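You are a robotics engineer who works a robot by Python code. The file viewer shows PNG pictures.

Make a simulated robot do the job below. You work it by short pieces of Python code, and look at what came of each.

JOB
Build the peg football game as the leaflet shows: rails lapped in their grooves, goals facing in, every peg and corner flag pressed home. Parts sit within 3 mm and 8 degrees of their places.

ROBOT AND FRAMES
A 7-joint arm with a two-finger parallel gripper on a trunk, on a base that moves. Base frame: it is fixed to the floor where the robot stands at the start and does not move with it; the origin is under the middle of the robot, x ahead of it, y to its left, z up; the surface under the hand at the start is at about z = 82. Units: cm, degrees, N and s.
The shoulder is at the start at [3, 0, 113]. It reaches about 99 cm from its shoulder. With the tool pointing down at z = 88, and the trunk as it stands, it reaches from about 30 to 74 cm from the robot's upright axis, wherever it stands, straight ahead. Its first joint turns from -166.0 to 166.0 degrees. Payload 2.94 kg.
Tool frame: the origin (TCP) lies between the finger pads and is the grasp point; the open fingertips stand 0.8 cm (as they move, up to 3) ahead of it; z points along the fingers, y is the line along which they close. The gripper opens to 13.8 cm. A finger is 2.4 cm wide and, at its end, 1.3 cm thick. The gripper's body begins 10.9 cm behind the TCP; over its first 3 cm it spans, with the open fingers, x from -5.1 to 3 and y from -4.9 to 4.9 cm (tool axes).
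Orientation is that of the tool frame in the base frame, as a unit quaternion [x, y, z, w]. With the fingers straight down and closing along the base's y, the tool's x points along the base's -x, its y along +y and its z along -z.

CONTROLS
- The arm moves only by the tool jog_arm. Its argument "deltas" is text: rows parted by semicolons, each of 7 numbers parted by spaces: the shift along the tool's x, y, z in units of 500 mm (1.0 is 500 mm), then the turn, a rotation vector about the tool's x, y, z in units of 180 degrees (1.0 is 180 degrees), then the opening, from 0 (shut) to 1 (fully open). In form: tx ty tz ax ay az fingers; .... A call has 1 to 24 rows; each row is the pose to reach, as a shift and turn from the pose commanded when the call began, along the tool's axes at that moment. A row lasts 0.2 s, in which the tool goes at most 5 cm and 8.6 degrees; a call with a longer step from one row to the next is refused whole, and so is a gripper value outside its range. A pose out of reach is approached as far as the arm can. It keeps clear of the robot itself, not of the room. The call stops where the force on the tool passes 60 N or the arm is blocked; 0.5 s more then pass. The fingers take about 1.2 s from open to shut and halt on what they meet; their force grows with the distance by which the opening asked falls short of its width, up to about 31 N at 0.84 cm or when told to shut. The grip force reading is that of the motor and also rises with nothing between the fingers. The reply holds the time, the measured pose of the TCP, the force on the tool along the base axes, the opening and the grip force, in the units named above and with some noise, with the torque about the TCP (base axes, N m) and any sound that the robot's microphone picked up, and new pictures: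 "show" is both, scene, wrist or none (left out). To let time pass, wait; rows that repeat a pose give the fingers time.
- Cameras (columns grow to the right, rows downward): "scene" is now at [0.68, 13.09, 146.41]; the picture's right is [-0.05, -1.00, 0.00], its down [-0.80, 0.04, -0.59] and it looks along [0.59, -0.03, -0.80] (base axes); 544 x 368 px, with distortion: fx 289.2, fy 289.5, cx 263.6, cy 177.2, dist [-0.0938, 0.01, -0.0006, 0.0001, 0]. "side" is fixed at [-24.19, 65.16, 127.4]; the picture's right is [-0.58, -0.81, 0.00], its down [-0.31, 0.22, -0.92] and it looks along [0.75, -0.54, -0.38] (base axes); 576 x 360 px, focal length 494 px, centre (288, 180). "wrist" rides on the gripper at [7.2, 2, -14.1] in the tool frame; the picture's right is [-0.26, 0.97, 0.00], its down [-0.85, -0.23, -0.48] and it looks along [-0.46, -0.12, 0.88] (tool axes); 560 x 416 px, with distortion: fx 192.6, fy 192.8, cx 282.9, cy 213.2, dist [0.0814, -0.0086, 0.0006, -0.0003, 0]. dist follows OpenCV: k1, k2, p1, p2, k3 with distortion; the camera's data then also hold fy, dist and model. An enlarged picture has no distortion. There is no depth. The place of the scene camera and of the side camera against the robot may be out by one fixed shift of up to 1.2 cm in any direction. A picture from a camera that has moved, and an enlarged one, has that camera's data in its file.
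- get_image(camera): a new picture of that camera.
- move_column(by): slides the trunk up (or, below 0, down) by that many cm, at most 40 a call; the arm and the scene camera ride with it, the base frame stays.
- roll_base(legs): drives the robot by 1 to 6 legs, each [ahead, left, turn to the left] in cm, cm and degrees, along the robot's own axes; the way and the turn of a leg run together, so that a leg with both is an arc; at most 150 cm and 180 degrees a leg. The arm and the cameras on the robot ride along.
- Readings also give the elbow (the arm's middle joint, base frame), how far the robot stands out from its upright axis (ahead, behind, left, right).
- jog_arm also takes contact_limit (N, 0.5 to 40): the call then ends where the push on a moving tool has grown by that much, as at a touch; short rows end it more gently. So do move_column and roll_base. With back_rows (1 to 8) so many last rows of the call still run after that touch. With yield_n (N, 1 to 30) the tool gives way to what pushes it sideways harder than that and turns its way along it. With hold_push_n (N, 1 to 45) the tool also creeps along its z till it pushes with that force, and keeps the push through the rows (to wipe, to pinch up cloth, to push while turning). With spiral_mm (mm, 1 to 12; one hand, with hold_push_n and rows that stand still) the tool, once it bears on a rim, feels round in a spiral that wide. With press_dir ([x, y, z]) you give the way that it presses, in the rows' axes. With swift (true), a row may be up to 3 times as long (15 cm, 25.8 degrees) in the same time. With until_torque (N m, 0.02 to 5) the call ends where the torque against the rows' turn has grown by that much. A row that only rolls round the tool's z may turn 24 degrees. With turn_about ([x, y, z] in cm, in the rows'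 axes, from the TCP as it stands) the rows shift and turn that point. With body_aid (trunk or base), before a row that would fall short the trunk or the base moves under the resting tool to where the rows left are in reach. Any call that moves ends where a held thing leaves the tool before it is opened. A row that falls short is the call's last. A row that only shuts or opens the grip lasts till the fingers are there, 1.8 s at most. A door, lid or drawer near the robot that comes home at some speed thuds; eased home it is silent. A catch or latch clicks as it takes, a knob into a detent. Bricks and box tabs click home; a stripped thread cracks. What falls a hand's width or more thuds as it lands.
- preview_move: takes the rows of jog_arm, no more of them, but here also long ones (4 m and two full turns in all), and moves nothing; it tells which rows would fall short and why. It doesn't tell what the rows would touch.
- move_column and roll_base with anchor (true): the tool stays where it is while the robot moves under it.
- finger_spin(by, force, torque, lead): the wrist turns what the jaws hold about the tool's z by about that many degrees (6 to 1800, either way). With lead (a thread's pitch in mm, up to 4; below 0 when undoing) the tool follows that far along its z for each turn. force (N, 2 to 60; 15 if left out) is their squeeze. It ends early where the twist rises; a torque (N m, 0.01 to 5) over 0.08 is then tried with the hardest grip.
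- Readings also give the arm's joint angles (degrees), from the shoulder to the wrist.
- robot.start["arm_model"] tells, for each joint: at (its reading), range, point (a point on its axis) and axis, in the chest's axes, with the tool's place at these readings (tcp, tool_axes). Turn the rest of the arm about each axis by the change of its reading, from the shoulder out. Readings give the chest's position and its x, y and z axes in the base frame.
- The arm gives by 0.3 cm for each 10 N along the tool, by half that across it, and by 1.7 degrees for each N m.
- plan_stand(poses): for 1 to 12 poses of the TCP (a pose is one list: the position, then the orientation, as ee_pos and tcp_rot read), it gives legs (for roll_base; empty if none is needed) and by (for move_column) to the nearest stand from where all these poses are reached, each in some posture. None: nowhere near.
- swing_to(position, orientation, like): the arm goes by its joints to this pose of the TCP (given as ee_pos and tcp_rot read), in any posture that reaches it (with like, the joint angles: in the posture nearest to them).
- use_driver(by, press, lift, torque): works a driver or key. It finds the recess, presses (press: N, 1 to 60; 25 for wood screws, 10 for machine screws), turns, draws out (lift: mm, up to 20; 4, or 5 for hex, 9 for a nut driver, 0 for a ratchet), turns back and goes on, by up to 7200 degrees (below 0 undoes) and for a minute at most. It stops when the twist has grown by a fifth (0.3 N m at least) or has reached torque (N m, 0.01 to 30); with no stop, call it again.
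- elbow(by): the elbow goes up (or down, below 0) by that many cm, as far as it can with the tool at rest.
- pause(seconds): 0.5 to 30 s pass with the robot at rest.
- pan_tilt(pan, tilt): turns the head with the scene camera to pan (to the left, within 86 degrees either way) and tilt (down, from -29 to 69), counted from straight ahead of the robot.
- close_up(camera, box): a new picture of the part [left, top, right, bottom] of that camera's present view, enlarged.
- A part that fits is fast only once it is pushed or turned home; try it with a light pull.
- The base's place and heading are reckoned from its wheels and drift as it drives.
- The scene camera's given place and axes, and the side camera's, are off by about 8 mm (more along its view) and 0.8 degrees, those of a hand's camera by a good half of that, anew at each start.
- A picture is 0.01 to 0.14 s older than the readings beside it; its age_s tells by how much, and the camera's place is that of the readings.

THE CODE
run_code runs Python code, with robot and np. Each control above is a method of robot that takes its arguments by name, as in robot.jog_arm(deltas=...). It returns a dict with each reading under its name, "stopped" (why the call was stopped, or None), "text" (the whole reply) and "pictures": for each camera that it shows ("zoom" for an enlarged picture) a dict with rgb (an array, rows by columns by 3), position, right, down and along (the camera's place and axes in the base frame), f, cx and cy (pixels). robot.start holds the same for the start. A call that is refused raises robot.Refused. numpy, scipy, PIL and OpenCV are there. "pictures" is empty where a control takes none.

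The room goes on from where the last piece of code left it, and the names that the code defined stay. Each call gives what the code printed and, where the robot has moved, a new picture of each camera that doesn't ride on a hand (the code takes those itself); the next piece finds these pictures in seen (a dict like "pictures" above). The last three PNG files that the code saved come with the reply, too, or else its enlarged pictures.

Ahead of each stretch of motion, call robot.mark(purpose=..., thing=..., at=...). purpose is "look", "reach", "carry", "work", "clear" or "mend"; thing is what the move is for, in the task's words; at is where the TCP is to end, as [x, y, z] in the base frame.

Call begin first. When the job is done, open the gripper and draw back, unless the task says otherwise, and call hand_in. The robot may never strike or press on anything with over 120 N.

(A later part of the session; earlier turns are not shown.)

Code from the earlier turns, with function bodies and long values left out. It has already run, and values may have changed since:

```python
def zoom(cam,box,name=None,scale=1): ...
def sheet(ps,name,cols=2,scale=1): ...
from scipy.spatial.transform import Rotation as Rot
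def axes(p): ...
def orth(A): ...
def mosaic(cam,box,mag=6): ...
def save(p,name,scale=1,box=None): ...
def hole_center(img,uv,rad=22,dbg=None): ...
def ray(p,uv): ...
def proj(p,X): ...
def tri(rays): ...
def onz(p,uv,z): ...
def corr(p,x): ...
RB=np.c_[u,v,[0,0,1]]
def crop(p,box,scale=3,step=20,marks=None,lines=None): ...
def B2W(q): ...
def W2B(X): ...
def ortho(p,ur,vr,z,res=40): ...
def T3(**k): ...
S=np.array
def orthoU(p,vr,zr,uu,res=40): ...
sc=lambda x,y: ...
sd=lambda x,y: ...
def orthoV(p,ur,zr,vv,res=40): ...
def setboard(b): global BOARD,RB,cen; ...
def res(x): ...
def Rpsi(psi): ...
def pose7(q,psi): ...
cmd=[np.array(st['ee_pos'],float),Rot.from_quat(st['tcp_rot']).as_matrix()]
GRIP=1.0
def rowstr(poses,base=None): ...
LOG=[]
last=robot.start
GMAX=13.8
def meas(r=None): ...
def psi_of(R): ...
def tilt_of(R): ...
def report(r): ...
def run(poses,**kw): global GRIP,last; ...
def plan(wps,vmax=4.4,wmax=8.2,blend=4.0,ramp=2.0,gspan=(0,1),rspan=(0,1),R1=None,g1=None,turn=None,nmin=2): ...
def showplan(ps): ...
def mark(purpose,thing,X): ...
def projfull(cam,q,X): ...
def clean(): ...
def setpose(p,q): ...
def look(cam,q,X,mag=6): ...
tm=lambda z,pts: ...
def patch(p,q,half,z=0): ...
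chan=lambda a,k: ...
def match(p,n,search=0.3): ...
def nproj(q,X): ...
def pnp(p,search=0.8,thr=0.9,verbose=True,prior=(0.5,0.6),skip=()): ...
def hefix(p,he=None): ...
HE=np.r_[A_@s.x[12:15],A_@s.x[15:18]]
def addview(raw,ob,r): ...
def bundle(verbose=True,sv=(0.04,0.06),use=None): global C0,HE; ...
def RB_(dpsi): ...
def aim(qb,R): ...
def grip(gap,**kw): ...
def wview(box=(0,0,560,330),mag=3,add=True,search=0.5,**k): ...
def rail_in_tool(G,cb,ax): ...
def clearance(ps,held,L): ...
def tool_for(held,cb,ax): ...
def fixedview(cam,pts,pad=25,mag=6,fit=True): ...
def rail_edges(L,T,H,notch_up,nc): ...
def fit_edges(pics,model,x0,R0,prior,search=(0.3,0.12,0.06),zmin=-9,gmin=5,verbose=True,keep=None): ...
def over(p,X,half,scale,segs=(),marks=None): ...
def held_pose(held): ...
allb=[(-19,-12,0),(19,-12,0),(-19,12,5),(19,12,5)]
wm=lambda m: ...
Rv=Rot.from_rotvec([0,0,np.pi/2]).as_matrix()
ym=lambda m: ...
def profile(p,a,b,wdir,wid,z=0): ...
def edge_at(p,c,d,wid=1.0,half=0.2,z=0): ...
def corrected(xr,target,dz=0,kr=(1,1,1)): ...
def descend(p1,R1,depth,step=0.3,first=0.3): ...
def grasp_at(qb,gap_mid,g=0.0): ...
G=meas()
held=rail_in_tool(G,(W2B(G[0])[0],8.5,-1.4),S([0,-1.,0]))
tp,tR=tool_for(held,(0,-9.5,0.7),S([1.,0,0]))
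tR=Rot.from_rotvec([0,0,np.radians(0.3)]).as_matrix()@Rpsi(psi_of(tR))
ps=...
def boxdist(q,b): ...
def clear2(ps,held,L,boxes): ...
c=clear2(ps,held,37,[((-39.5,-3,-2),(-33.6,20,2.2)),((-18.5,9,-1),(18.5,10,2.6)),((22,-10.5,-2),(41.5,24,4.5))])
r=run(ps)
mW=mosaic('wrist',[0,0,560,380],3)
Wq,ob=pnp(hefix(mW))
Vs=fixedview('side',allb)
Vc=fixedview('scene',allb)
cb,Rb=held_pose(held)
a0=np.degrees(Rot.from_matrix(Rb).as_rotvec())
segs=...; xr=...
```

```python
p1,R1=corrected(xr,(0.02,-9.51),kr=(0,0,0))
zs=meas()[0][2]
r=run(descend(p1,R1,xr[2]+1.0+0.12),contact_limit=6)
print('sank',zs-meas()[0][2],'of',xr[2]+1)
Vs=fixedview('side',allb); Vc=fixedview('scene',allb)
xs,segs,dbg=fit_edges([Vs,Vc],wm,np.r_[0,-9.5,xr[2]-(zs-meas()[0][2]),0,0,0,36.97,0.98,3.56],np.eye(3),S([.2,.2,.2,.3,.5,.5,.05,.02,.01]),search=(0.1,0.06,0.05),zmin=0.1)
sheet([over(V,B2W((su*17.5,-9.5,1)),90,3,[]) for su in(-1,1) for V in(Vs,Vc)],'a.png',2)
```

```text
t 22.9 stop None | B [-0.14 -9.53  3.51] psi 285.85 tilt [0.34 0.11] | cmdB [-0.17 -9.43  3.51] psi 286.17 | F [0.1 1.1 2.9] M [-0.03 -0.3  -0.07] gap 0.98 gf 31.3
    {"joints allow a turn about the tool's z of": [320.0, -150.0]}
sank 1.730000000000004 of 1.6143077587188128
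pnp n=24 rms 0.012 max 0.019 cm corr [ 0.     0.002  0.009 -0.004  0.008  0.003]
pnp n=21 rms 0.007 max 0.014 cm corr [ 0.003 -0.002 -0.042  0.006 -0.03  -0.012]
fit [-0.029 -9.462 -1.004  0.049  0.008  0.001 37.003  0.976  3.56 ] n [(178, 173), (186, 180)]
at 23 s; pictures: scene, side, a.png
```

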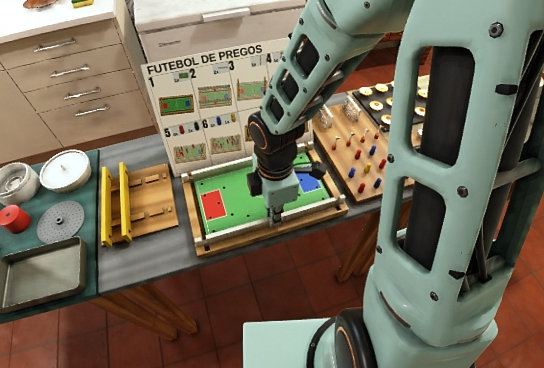

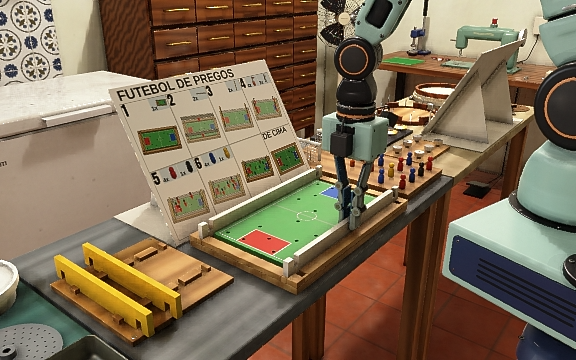

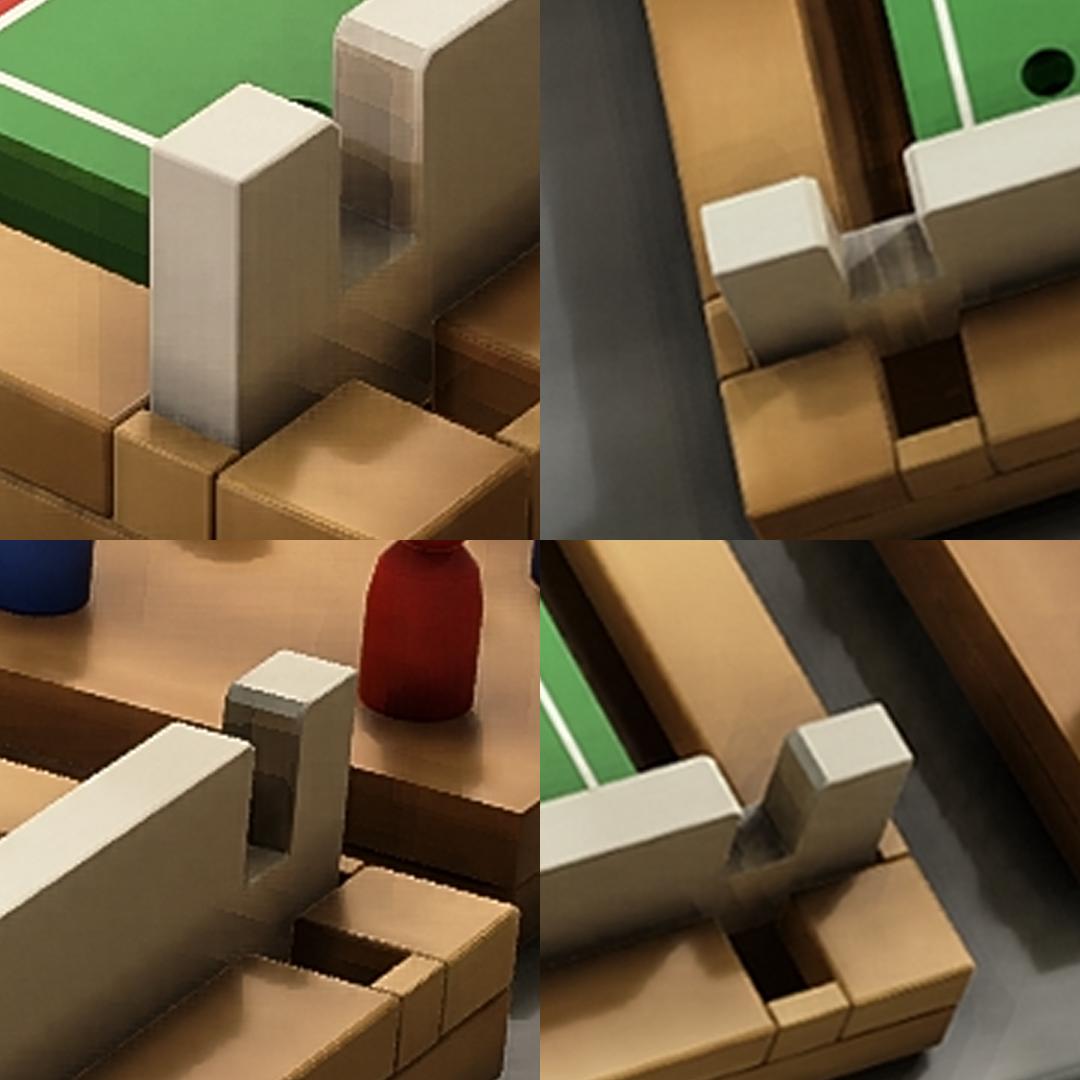

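```python
x=bundle(verbose=False); print(BOARD,HE)
mark('clear','second white rail',cmd[0]+[0,0,4])
r=grip(2.6)
tp=B2W((-34.1-0.1,8.5,3.3))
ps=plan([cmd[0]+[0,0,5.0],tp+[0,0,5.5],tp+[0,0,1.0],tp],R1=RB_(180.1),g1=3.0/GMAX,vmax=4.2,blend=[2.5,3,0.4],rspan=(0.1,0.8),gspan=(0.1,0.5),ramp=3)
print(len(ps))
mark('reach','first yellow rail',tp)
r=run(ps)
assert r['stopped'] is None and abs(W2B(meas()[0])[0]+34.1)<0.3
r=grasp_at((-34.1,8.5,3.3),1.9)
G=meas()
held=rail_in_tool(G,(W2B(G[0])[0],8.5,-1.4),S([0,1.,0]))
tp,tR=tool_for(held,(16.5,0,3.1),S([0,1.,0])); tR=Rot.from_rotvec([0,0,np.radians(0.2)]).as_matrix()@Rpsi(psi_of(tR))
ps=plan([cmd[0]+[0,0,6.7],B2W((-24,0,10)),B2W((13,0,10)),tp+[0,0,1.2],tp],R1=tR,vmax=4.2,blend=[2,6,3,1.0],ramp=3)
print(len(ps),clearance(ps,held,23),clear2(ps,held,23,[((-39.5,-3,-2),(-38.4,20,2.2)),((-18.5,9,-1),(18.5,10,2.6))]),psi_of(tR))
```

```text
[43.349 12.678 84.632 15.958] [ 0.22   0.278  0.262  0.424  0.298 -0.037]
t 23.5 stop None | B [ 0.01 -9.46  3.56] psi 285.85 tilt [0.34 0.12] | cmdB [-0.15 -9.4   3.51] psi 286.17 | F [-0.3  0.5 -1.2] M [-0.04  0.03 -0.01] gap 2.59 gf 0.6
    {'mean force': [0.14, -0.26, 1.21], "joints allow a turn about the tool's z of": [320.0, -150.0]}
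18
t 27.5 stop None | B [-34.06   8.56   3.07] psi 195.98 tilt [ 0.23 -0.03] | cmdB [-34.2   8.5   3.3] psi 196.06 | F [ 0.2 -0.7 -0.2] M [ 0.01  0.01 -0.03] gap 2.97 gf 0.0
    {"joints allow a turn about the tool's z of": [160.0, -240.0]}
t 28.7 stop None | B [-34.14   8.39   3.27] psi 195.98 tilt [ 0.23 -0.03] | cmdB [-34.24   8.44   3.3 ] psi 196.06 | F [-0.5  0.5  0.4] M [-0.02  0.06  0.  ] gap 1.0 gf 31.1
    {"joints allow a turn about the tool's z of": [160.0, -240.0]}
18 (np.float64(3.17), np.float64(-2.99)) [4.1 0.5] 196.18456471032883
at 29 s; pictures: scene, side
```

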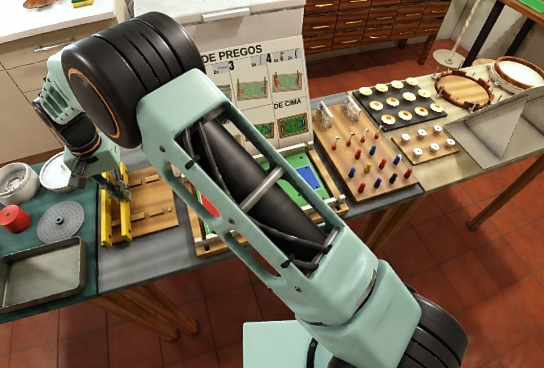

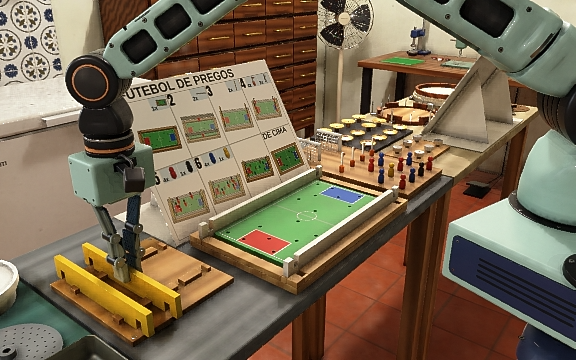

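```python
mark('carry','first yellow rail',B2W((16.5,0,3.7)))
r=run(ps)
def measure_rail(model,dims,R0,ends,**k):
    global Wq,Vs,Vc
    mW=mosaic('wrist',[0,0,560,380],3); Wq,ob=pnp(hefix(mW)); addview(mW,ob,last)
    bx=[(-19,-12,0),(19,-12,0),(-19,12,7),(19,12,7)]
    Vs=fixedview('side',bx); Vc=fixedview('scene',bx)
    cb,Rb=held_pose(held); a0=np.degrees(Rot.from_matrix(Rb@R0.T).as_rotvec()); print('by the arm',cb,a0)
    xr,segs,dbg=fit_edges([Wq,Vs,Vc],model,np.r_[cb,a0,dims],R0,S([.2,.2,.2,.3,.3,.5,.05,.02,.01]),search=(0.2,0.1,0.06,0.05),**k)
    sheet([over(V,B2W(e),90,3.0,segs) for e in ends for V in(Vs,Vc,Wq)],'a.png',3)
    return xr
xr=measure_rail(ym,[22.97,0.98,3.56],Rv,[(16.5,-10,4.5),(16.5,10,4.5)])
```

```text
t 32.7 stop None | B [16.61  0.    7.78] psi 195.98 tilt [ 0.23 -0.03] | cmdB [16.5  -0.11  7.77] psi 196.18 | F [-0.6  0.4 -0.5] M [-0.02  0.01  0.02] gap 1.0 gf 30.5
    {"joints allow a turn about the tool's z of": [240.0, -200.0]}
pnp n=19 rms 0.019 max 0.041 cm corr [ 0.124  0.02   0.109  0.035 -0.043 -0.061]
pnp n=28 rms 0.012 max 0.019 cm corr [-0.004 -0.001  0.009  0.002  0.004  0.003]
pnp n=31 rms 0.009 max 0.019 cm corr [ 0.012 -0.006 -0.067  0.023 -0.015 -0.02 ]
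by the arm [16.609  0.114  3.11 ] [0. 0. 0.]
fit [16.68   0.038  3.163 -0.043 -0.85   0.029 22.989  0.963  3.562] n [(112, 99), (188, 181), (180, 173)]
at 33 s; pictures: scene, side, a.png
```

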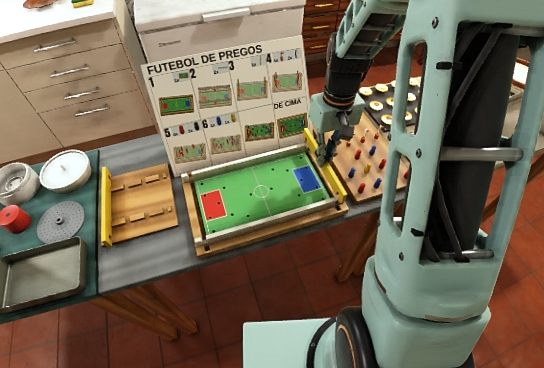

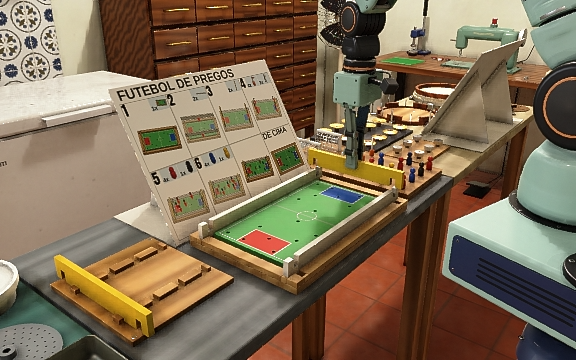

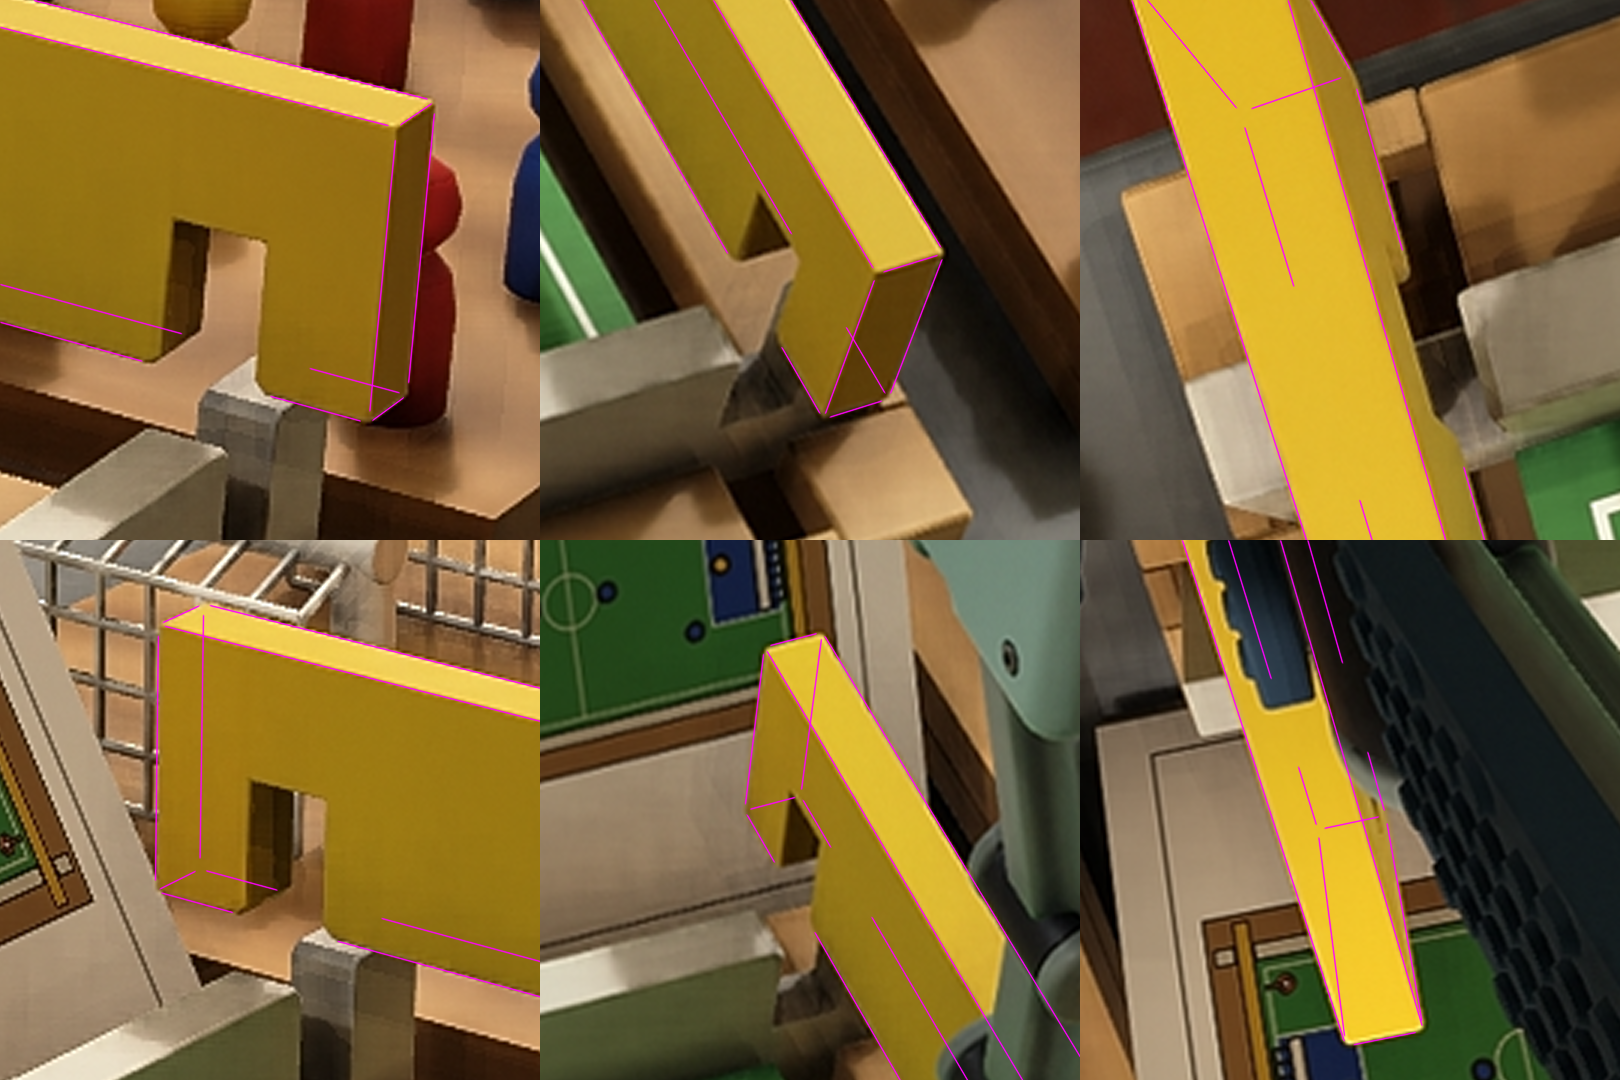

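```python
p1,R1=corrected(xr,(16.5,0.0),kr=(0,0,0))
zs=meas()[0][2]
r=run(descend(p1,R1,xr[2]+1.0+0.12,step=0.35,first=0.2),contact_limit=6)
print('sank',zs-meas()[0][2],'of',xr[2]+1)
def seatfit(model,dims,R0,uv,ends):
    global Vs,Vc
    Vs=fixedview('side',allb); Vc=fixedview('scene',allb)
    xs,segs,dbg=fit_edges([Vs,Vc],model,np.r_[uv,xr[2]-(zs-meas()[0][2]),0,0,0,dims],R0,S([.2,.2,.2,.3,.3,.5,.05,.02,.01]),search=(0.15,0.1,0.06,0.05),zmin=0.1)
    sheet([over(V,B2W(e),90,3.5,[]) for e in ends for V in(Vs,Vc)],'a.png',2)
seatfit(ym,[22.97,0.98,3.56],Rv,(16.5,0),[(16.5,-10,1),(16.5,10,1)])
```

```text
t 35.9 stop stopped in row 13: the force on the tool changed by as much as was asked; the commanded pose now lies on the row's line, as far along as the tool got | B [16.44 -0.16  3.93] psi 195.98 tilt [ 0.23 -0.03] | cmdB [16.44 -0.16  3.93] psi 195.98 | F [-0.8  0.5 -0.5] M [-0.01 -0.02  0.02] gap 1.0 gf 30.7
    {"joints allow a turn about the tool's z of": [240.0, -200.0], 'stopped in row 13': "the force on the tool changed by as much as was asked; the commanded pose now lies on the row's line, as far along as the tool got"}
sank 3.8499999999999943 of 4.163445689835211
pnp n=27 rms 0.012 max 0.019 cm corr [-0.004 -0.     0.015  0.005  0.006  0.002]
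pnp n=29 rms 0.009 max 0.019 cm corr [-0.013 -0.002 -0.042  0.002 -0.017 -0.013]
fit [16.627  0.038 -0.799 -0.312 -0.648  1.    22.766  0.961  3.56 ] n [(85, 37), (108, 102)]
at 36 s; pictures: scene, side, a.png
```

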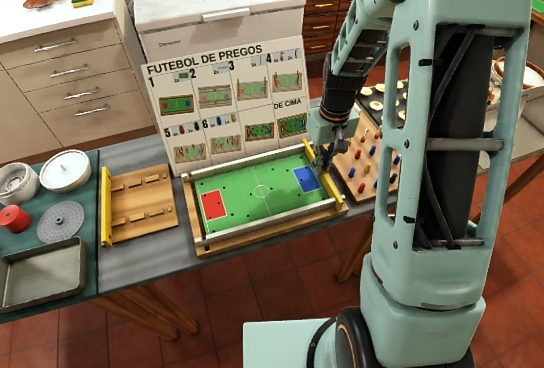

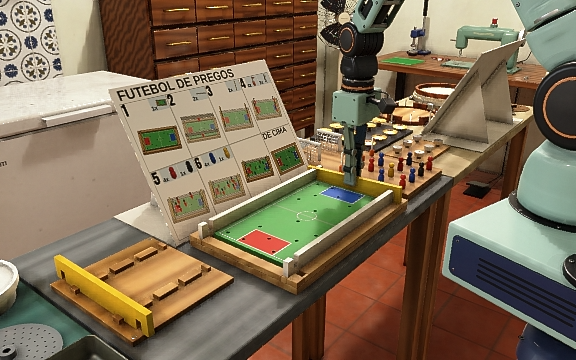

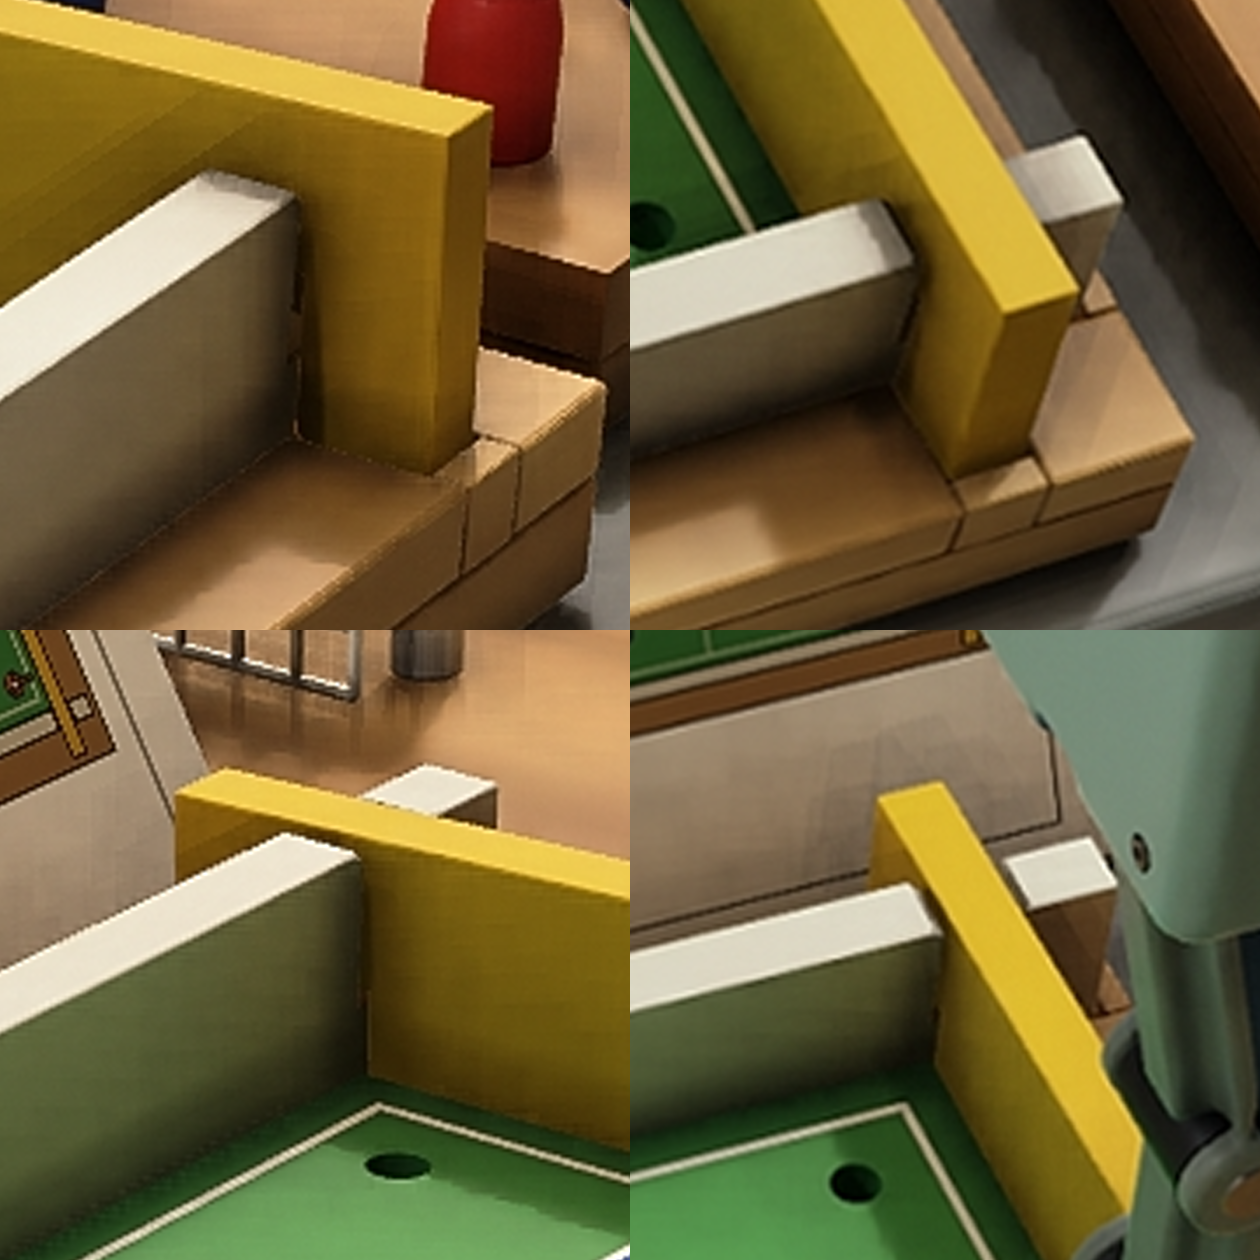

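```python
for zi,pi in((-0.7,0),(-0.7,-1.0)):
    xs,segs,dbg=fit_edges([Vs,Vc],ym,np.r_[16.5,0,zi,pi,0,0,22.97,0.98,3.56],Rv,S([.1,.1,.3,1.5,.3,.15,.02,.02,.01]),search=(0.25,0.15,0.1,0.06,0.05),zmin=0.1)
sheet([over(V,B2W(e),90,3.5,segs) for e in [(16.5,-10,1),(16.5,10,1)] for V in(Vs,Vc)],'a.png',2)
print(last['text'])
```

```text
fit [16.627  0.037 -0.806 -0.359 -0.602  0.977 22.776  0.961  3.56 ] n [(82, 40), (107, 102)]
fit [16.472 -0.065 -0.524 -2.205 -0.371  0.067 22.959  0.957  3.56 ] n [(135, 129), (125, 119)]
t: 35.9
ee_pos: [47.71, -3.17, 88.56]
tcp_rot: [-0.139, 0.99, -0.002, 0.0]
wrist_force: [0.3, 0.9, -0.5]
moment: [-0.02, 0.0, 0.02]
finger_gap: 1.0
gripper_force: 30.7
joint angles: [0.9, 31.1, -3.7, 112.8, 3.0, 36.3, -22.5]
elbow: [24.66, -0.26, 142.16]
joints allow a turn about the tool's z of: [240.0, -200.0]
trunk travel left (down, up): [-35.0, 10.3]
robot x, y, heading: [0.06, 0.18, -0.1]
stands out: [53.1, 28.3, 28.3, 28.3]
chest position: [-0.03, 0.06, 113.03]
chest axes: [[1.0, 0.0, -0.0001], [0.0, 1.0, 0.0], [0.0001, 0.0, 1.0]]
head pan, tilt: [-2.7, 53.6]
stopped in row 13: the force on the tool changed by as much as was asked; the commanded pose now lies on the row's line, as far along as the tool got
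at 36 s; pictures: a.png
```

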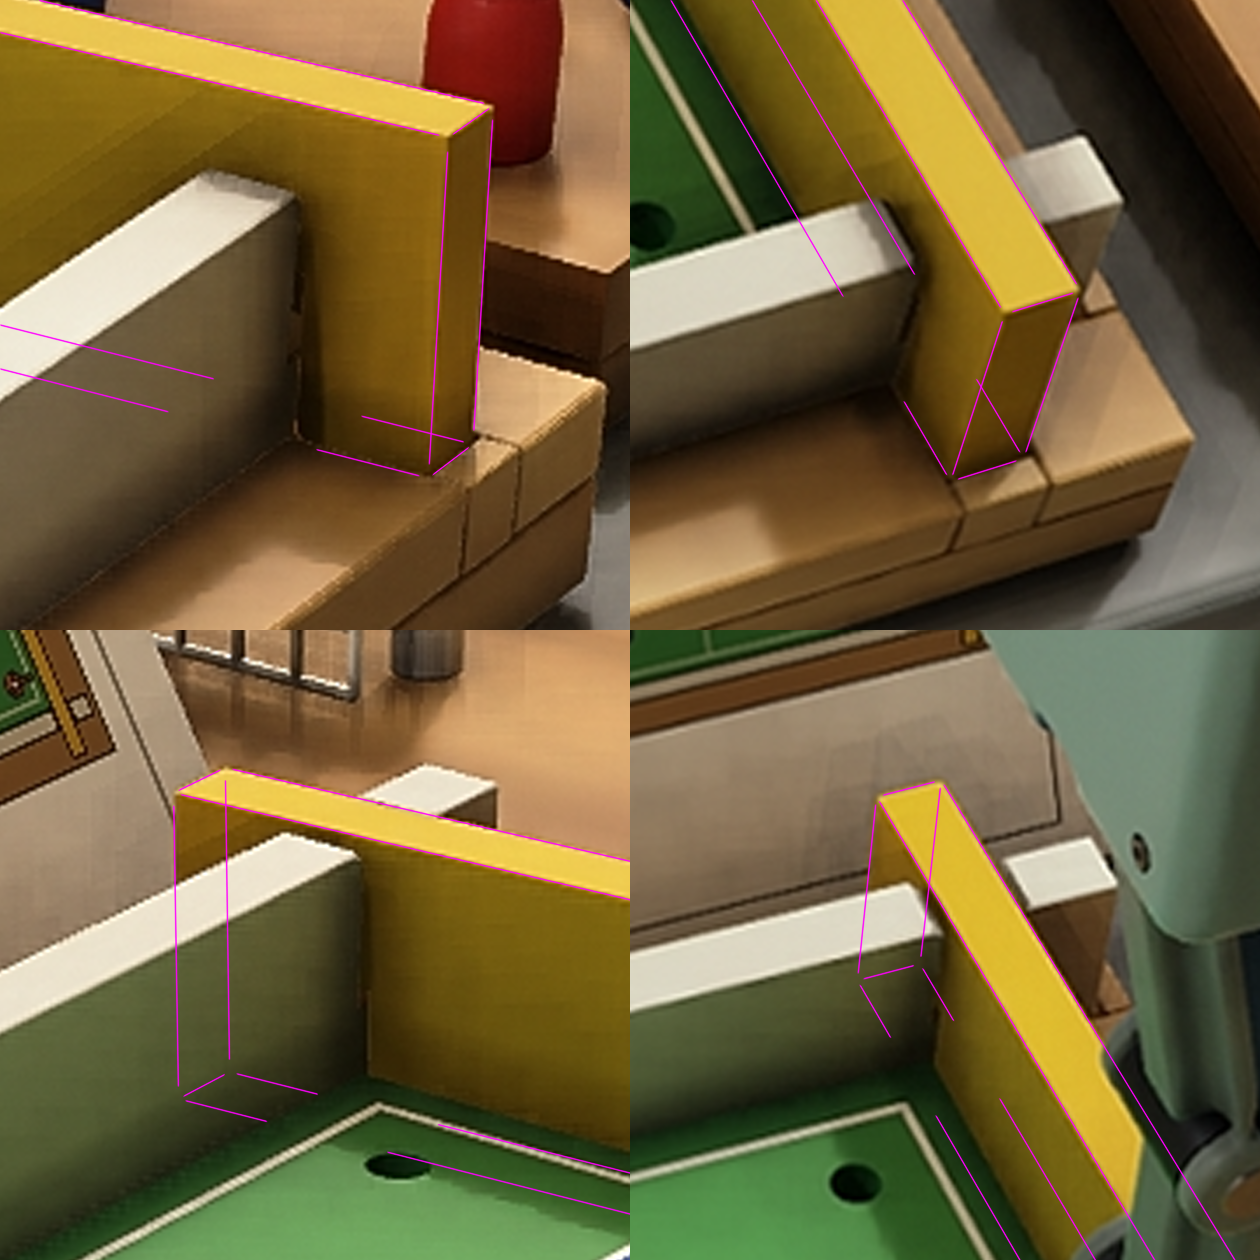

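```python
cmd[0]=S([p1[0],p1[1],meas()[0][2]]); cmd[1]=R1.copy()
def run(poses,**kw):
    global last,GRIP
    r=robot.jog_arm(deltas=rowstr(poses),**kw); last=r
    pm,Rm=meas(r)
    if r['stopped'] is None:
        cmd[0],cmd[1]=np.array(poses[-1][0],float),poses[-1][1].copy()
        if 'hold_push_n' in kw or 'yield_n' in kw: cmd[0]=pm.copy()
        GRIP=poses[-1][2]
    elif "on the row's line" in r['stopped']:
        k=int(r['stopped'].split('row ')[1].split(':')[0])-1; a=cmd[0] if k==0 else poses[k-1][0]; b=poses[k][0]; d=(b-a)/max(np.linalg.norm(b-a),1e-9)
        cmd[0],cmd[1]=a+d*((pm-a)@d),poses[k][1].copy(); GRIP=poses[k][2]
    else:
        cmd[0],cmd[1]=pm,Rm; GRIP=poses[-1][2]
    LOG.append((r['t'],cmd[0].copy(),cmd[1].copy(),{k:v for k,v in r.items() if k!='pictures'})); report(r); return r
def report(r):
    p,R=meas(r)
    print('t',r['t'],'stop',r['stopped'],'| B',np.round(W2B(p),2),'psi %.2f'%psi_of(R),'tilt',np.round(tilt_of(R),2),'| cmdB',np.round(W2B(cmd[0]),2),'psi %.2f'%psi_of(cmd[1]),'| F',np.round(np.array(r['wrist_force'])@RB,1),'M',np.round(np.array(r['moment'])@RB,2),'gap',r['finger_gap'],'gf',r['gripper_force'])
    known={'stopped','text','t','ee_pos','tcp_rot','wrist_force','moment','finger_gap','gripper_force','joint angles','elbow','trunk travel left (down, up)','robot x, y, heading','stands out','chest position','chest axes','head pan, tilt','pictures',"joints allow a turn about the tool's z of"}
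    ex={k:v for k,v in r.items() if k not in known and not k.startswith('stopped in')}
    if ex: print('   ',ex)
mark('mend','first yellow rail',B2W((16.4,0,3.4)))
p1=cmd[0]+RB@S([0.02,0.11,0])
r=run([(p1-[0,0,z],cmd[1],0) for z in(0,0.15,0.3,0.45,0.6,0.68)],contact_limit=10)
Vs=fixedview('side',allb); Vc=fixedview('scene',allb)
for zi,pi in((-1,0),(-0.7,-1.5)):
    xs,segs,dbg=fit_edges([Vs,Vc],ym,np.r_[16.5,0,zi,pi,0,0,22.97,0.98,3.56],Rv,S([.1,.1,.3,1.5,.3,.15,.02,.02,.01]),search=(0.25,0.15,0.1,0.06,0.05),zmin=0.1)
sheet([over(V,B2W(e),90,3.5,[]) for e in [(16.5,-10,1),(16.5,10,1)] for V in(Vs,Vc)],'a.png',2)
```

```text
t 37.3 stop None | B [16.5  -0.16  3.5 ] psi 195.99 tilt [0.18 0.44] | cmdB [16.34 -0.04  3.25] psi 196.18 | F [-0.1 -0.8  3.7] M [0.33 0.05 0.06] gap 1.0 gf 30.6
pnp n=27 rms 0.012 max 0.019 cm corr [-0.004  0.001  0.016  0.005  0.006  0.001]
pnp n=29 rms 0.009 max 0.021 cm corr [-0.008  0.002 -0.037  0.006 -0.044 -0.012]
fit [16.493  0.031 -0.975 -0.059 -0.153  0.143 22.956  0.959  3.56 ] n [(129, 118), (120, 113)]
fit [16.405 -0.07  -0.762 -1.585 -0.382 -0.569 23.143  0.951  3.56 ] n [(88, 34), (121, 105)]
at 37 s; pictures: scene, side, a.png
```

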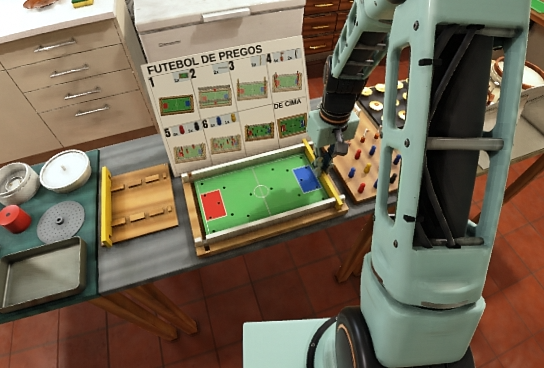

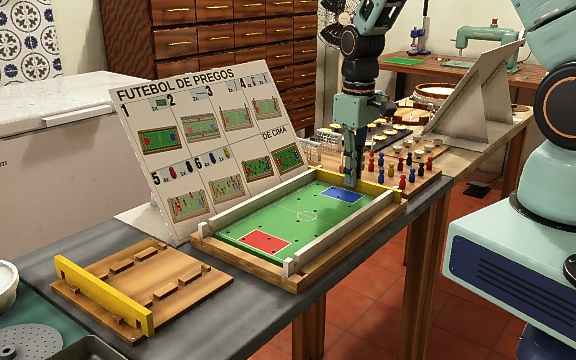

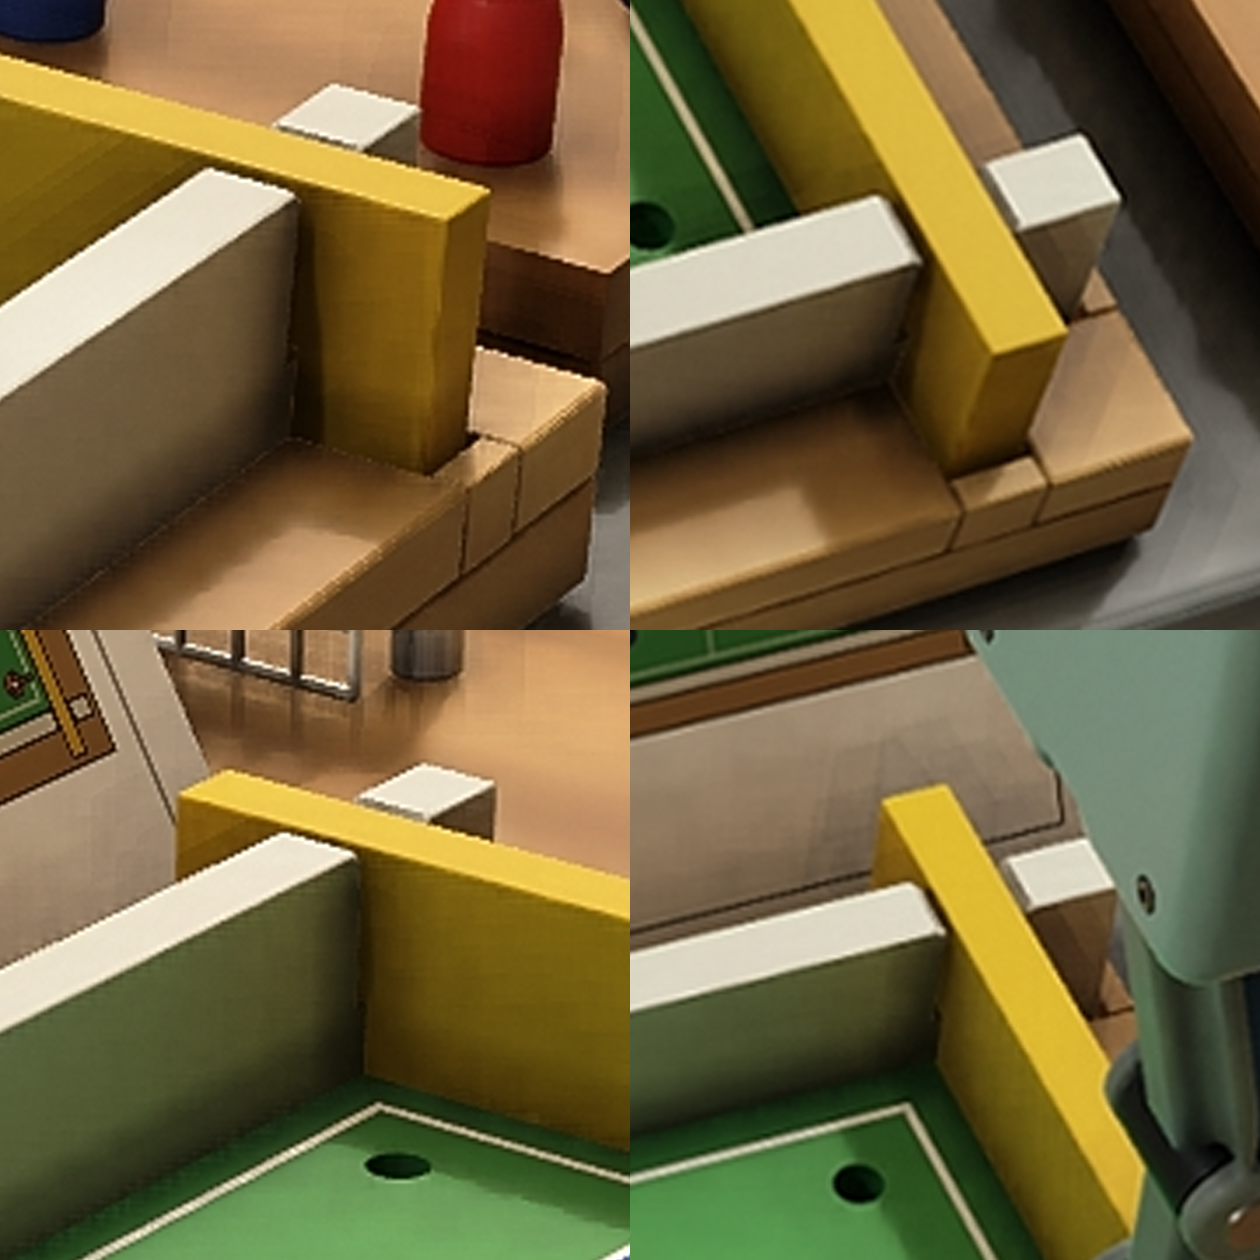

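```python
x=bundle(verbose=False); print(BOARD,HE)
mark('clear','first yellow rail',cmd[0]+[0,0,4])
r=grip(2.6)
tp=B2W((-38.9-0.1,8.5,3.3))
ps=plan([cmd[0]+[0,0,5.3],tp+[0,0,5.5],tp+[0,0,1.0],tp],R1=RB_(180.2),g1=3.0/GMAX,vmax=4.4,blend=[2.5,3,0.4],gspan=(0.1,0.5),ramp=3)
print(len(ps))
mark('reach','second yellow rail',tp)
r=run(ps)
assert r['stopped'] is None and abs(W2B(meas()[0])[0]+38.9)<0.3
r=grasp_at((-38.9,8.5,3.3),1.9)
assert 0.9<r['finger_gap']<1.15
G=meas()
held=rail_in_tool(G,(W2B(G[0])[0],8.5,-1.4),S([0,1.,0]))
tp,tR=tool_for(held,(-16.5-0.12,0,3.1),S([0,1.,0]))
ps=plan([cmd[0]+[0,0,6.0],B2W((-25,0,10)),tp+[0,0,2.2],tp],vmax=4.0,blend=[2.5,6,1.6],ramp=3)
print(len(ps),clearance(ps,held,23),clear2(ps,held,23,[((-18.5,-10,-1),(18.5,-9,2.6)),((-18.5,9,-1),(18.5,10,2.6))]),psi_of(tR))
assert clearance(ps,held,23)[0]>2
mark('carry','second yellow rail',B2W((-16.5,0,3.7)))
r=run(ps)
xr=measure_rail(ym,[22.97,0.98,3.56],Rv,[(-16.5,-10,4.5),(-16.5,10,4.5)])
```

```text
[43.322 12.692 84.63  15.856] [0.245 0.306 0.258 0.423 0.268 0.07 ]
t 38.3 stop None | B [16.45 -0.06  3.34] psi 195.98 tilt [-0.1   0.13] | cmdB [16.36  0.01  3.25] psi 196.18 | F [ 0.3 -0.4 -0.1] M [ 0.02 -0.04  0.02] gap 2.61 gf 0.1
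    {'mean force': [-0.67, 0.34, 2.18]}
18
t 42.4 stop None | B [-38.95   8.42   3.3 ] psi 195.98 tilt [0.14 0.21] | cmdB [-39.    8.5   3.3] psi 196.06 | F [ 0.5 -0.2 -0.2] M [-0.02 -0.01  0.  ] gap 2.99 gf 0.0
t 43.4 stop None | B [-38.94   8.53   3.29] psi 195.98 tilt [0.24 0.08] | cmdB [-38.95   8.58   3.3 ] psi 196.06 | F [ 0.1 -0.2 -0.1] M [-0.02  0.01  0.  ] gap 1.01 gf 30.1
11 (np.float64(3.17), np.float64(-2.97)) [0.5 0.5] 195.98480094615002
t 46.1 stop None | B [-16.53  -0.08   7.78] psi 195.98 tilt [0.24 0.08] | cmdB [-16.62   0.03   7.79] psi 196.06 | F [-0.8 -0.1 -0.1] M [ 0.01 -0.01  0.02] gap 1.01 gf 30.8
pnp n=22 rms 0.014 max 0.027 cm corr [-0.051 -0.081 -0.106  0.077 -0.1   -0.039]
pnp n=22 rms 0.012 max 0.020 cm corr [-0.004  0.007  0.012  0.001  0.005 -0.   ]
pnp n=17 rms 0.008 max 0.015 cm corr [ 0.024  0.001 -0.038 -0.004 -0.002  0.01 ]
by the arm [-16.528  -0.111   3.09 ] [ 0. -0.  0.]
fit [-16.564  -0.161   3.095  -0.04    0.881   0.053  22.986   0.971   3.551] n [(114, 107), (183, 179), (101, 88)]
at 46 s; pictures: scene, side, a.png
```

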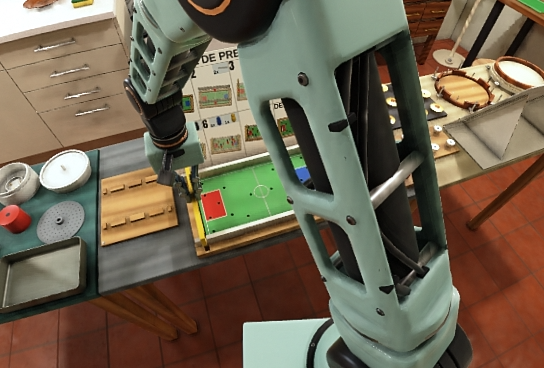

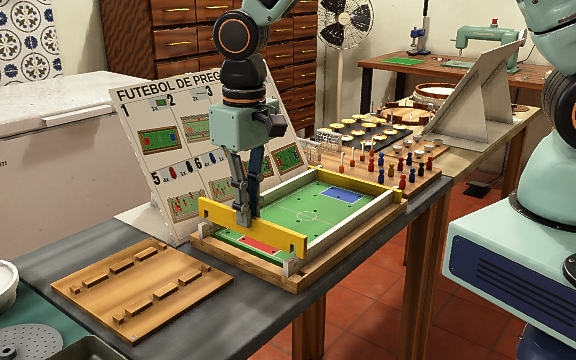

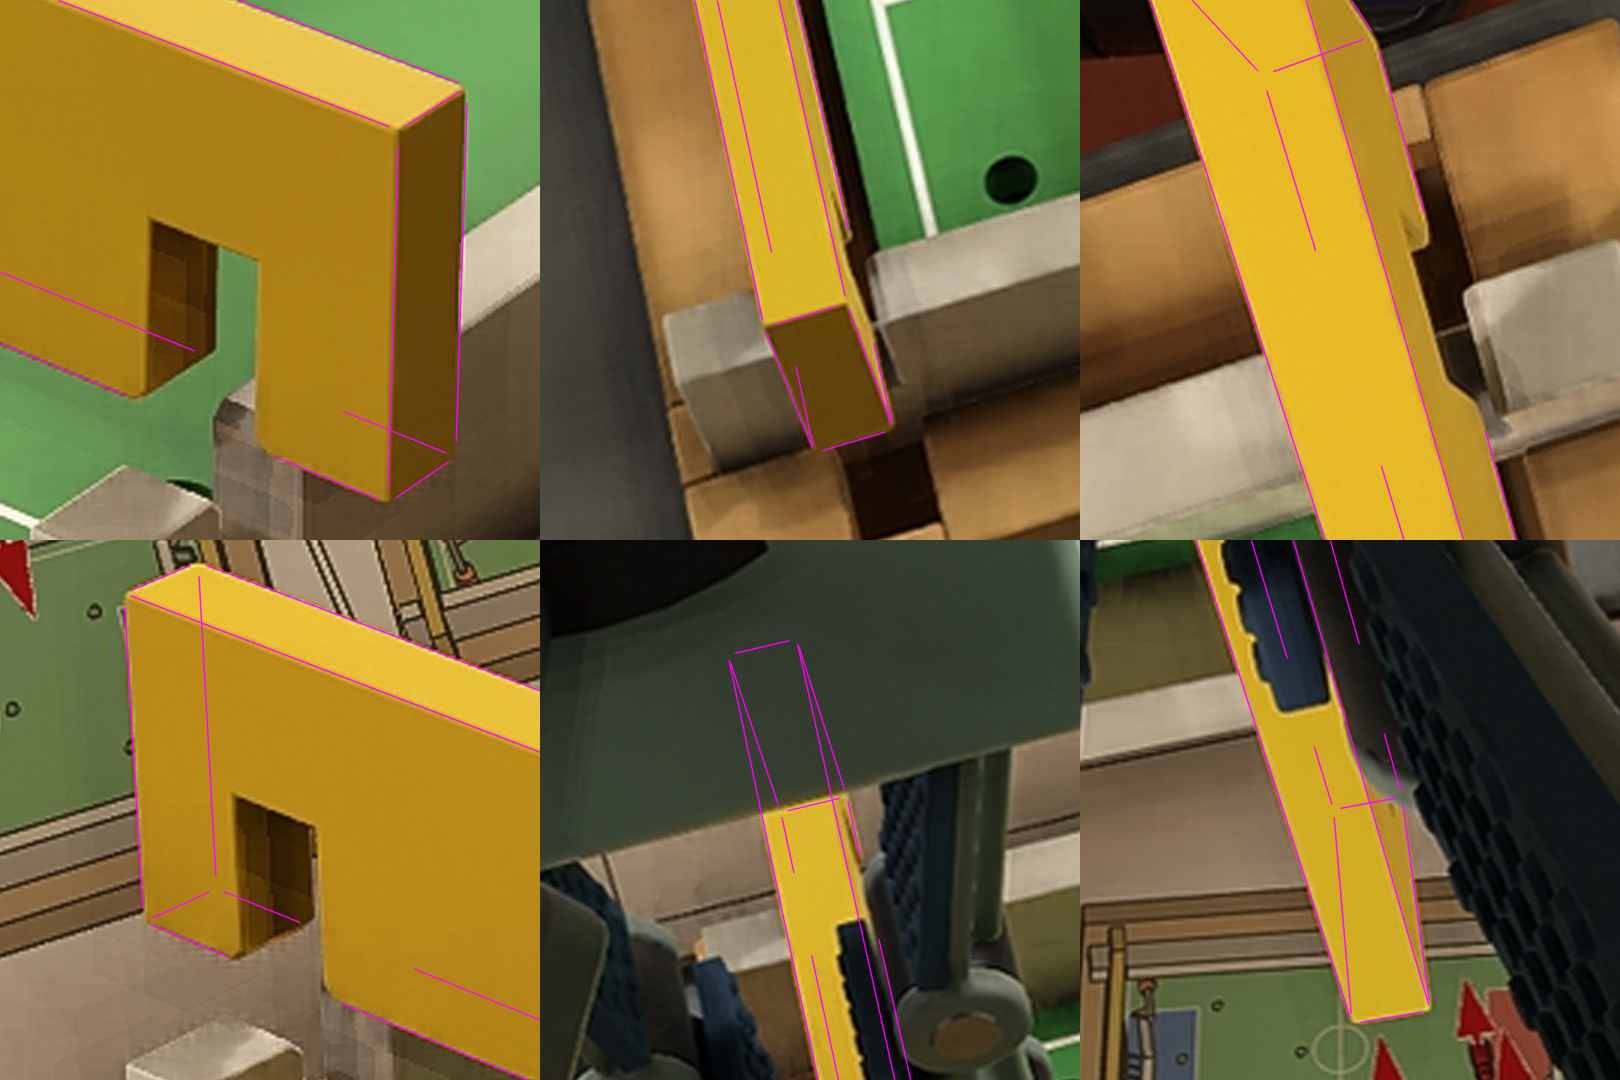

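```python
p1,R1=corrected(xr,(-16.52,0.01),kr=(0,0,0))
r=run(descend(p1,R1,xr[2]-0.3,step=0.45,first=0.2),contact_limit=6)
assert r['stopped'] is None
xr=measure_rail(ym,[22.97,0.98,3.56],Rv,[(-16.5,-10,2),(-16.5,10,2)],zmin=0.1)
```

```text
t 47.9 stop None | B [-16.47   0.15   4.94] psi 195.98 tilt [0.24 0.08] | cmdB [-16.58   0.2    4.99] psi 196.06 | F [-0.1 -0.2  0. ] M [-0.01  0.02 -0.01] gap 1.01 gf 31.4
pnp n=24 rms 0.017 max 0.031 cm corr [-0.075 -0.048 -0.057  0.103 -0.072 -0.011]
pnp n=18 rms 0.012 max 0.014 cm corr [-0.    -0.005  0.017  0.01   0.004  0.   ]
pnp n=16 rms 0.008 max 0.011 cm corr [ 0.024 -0.    -0.041 -0.005  0.     0.013]
by the arm [-16.472   0.123   0.25 ] [ 0. -0.  0.]
fit [-16.518   0.059   0.301  -0.117   0.672   0.015  22.976   0.978   3.547] n [(111, 95), (175, 171), (100, 90)]
at 48 s; pictures: scene, side, a.png
```

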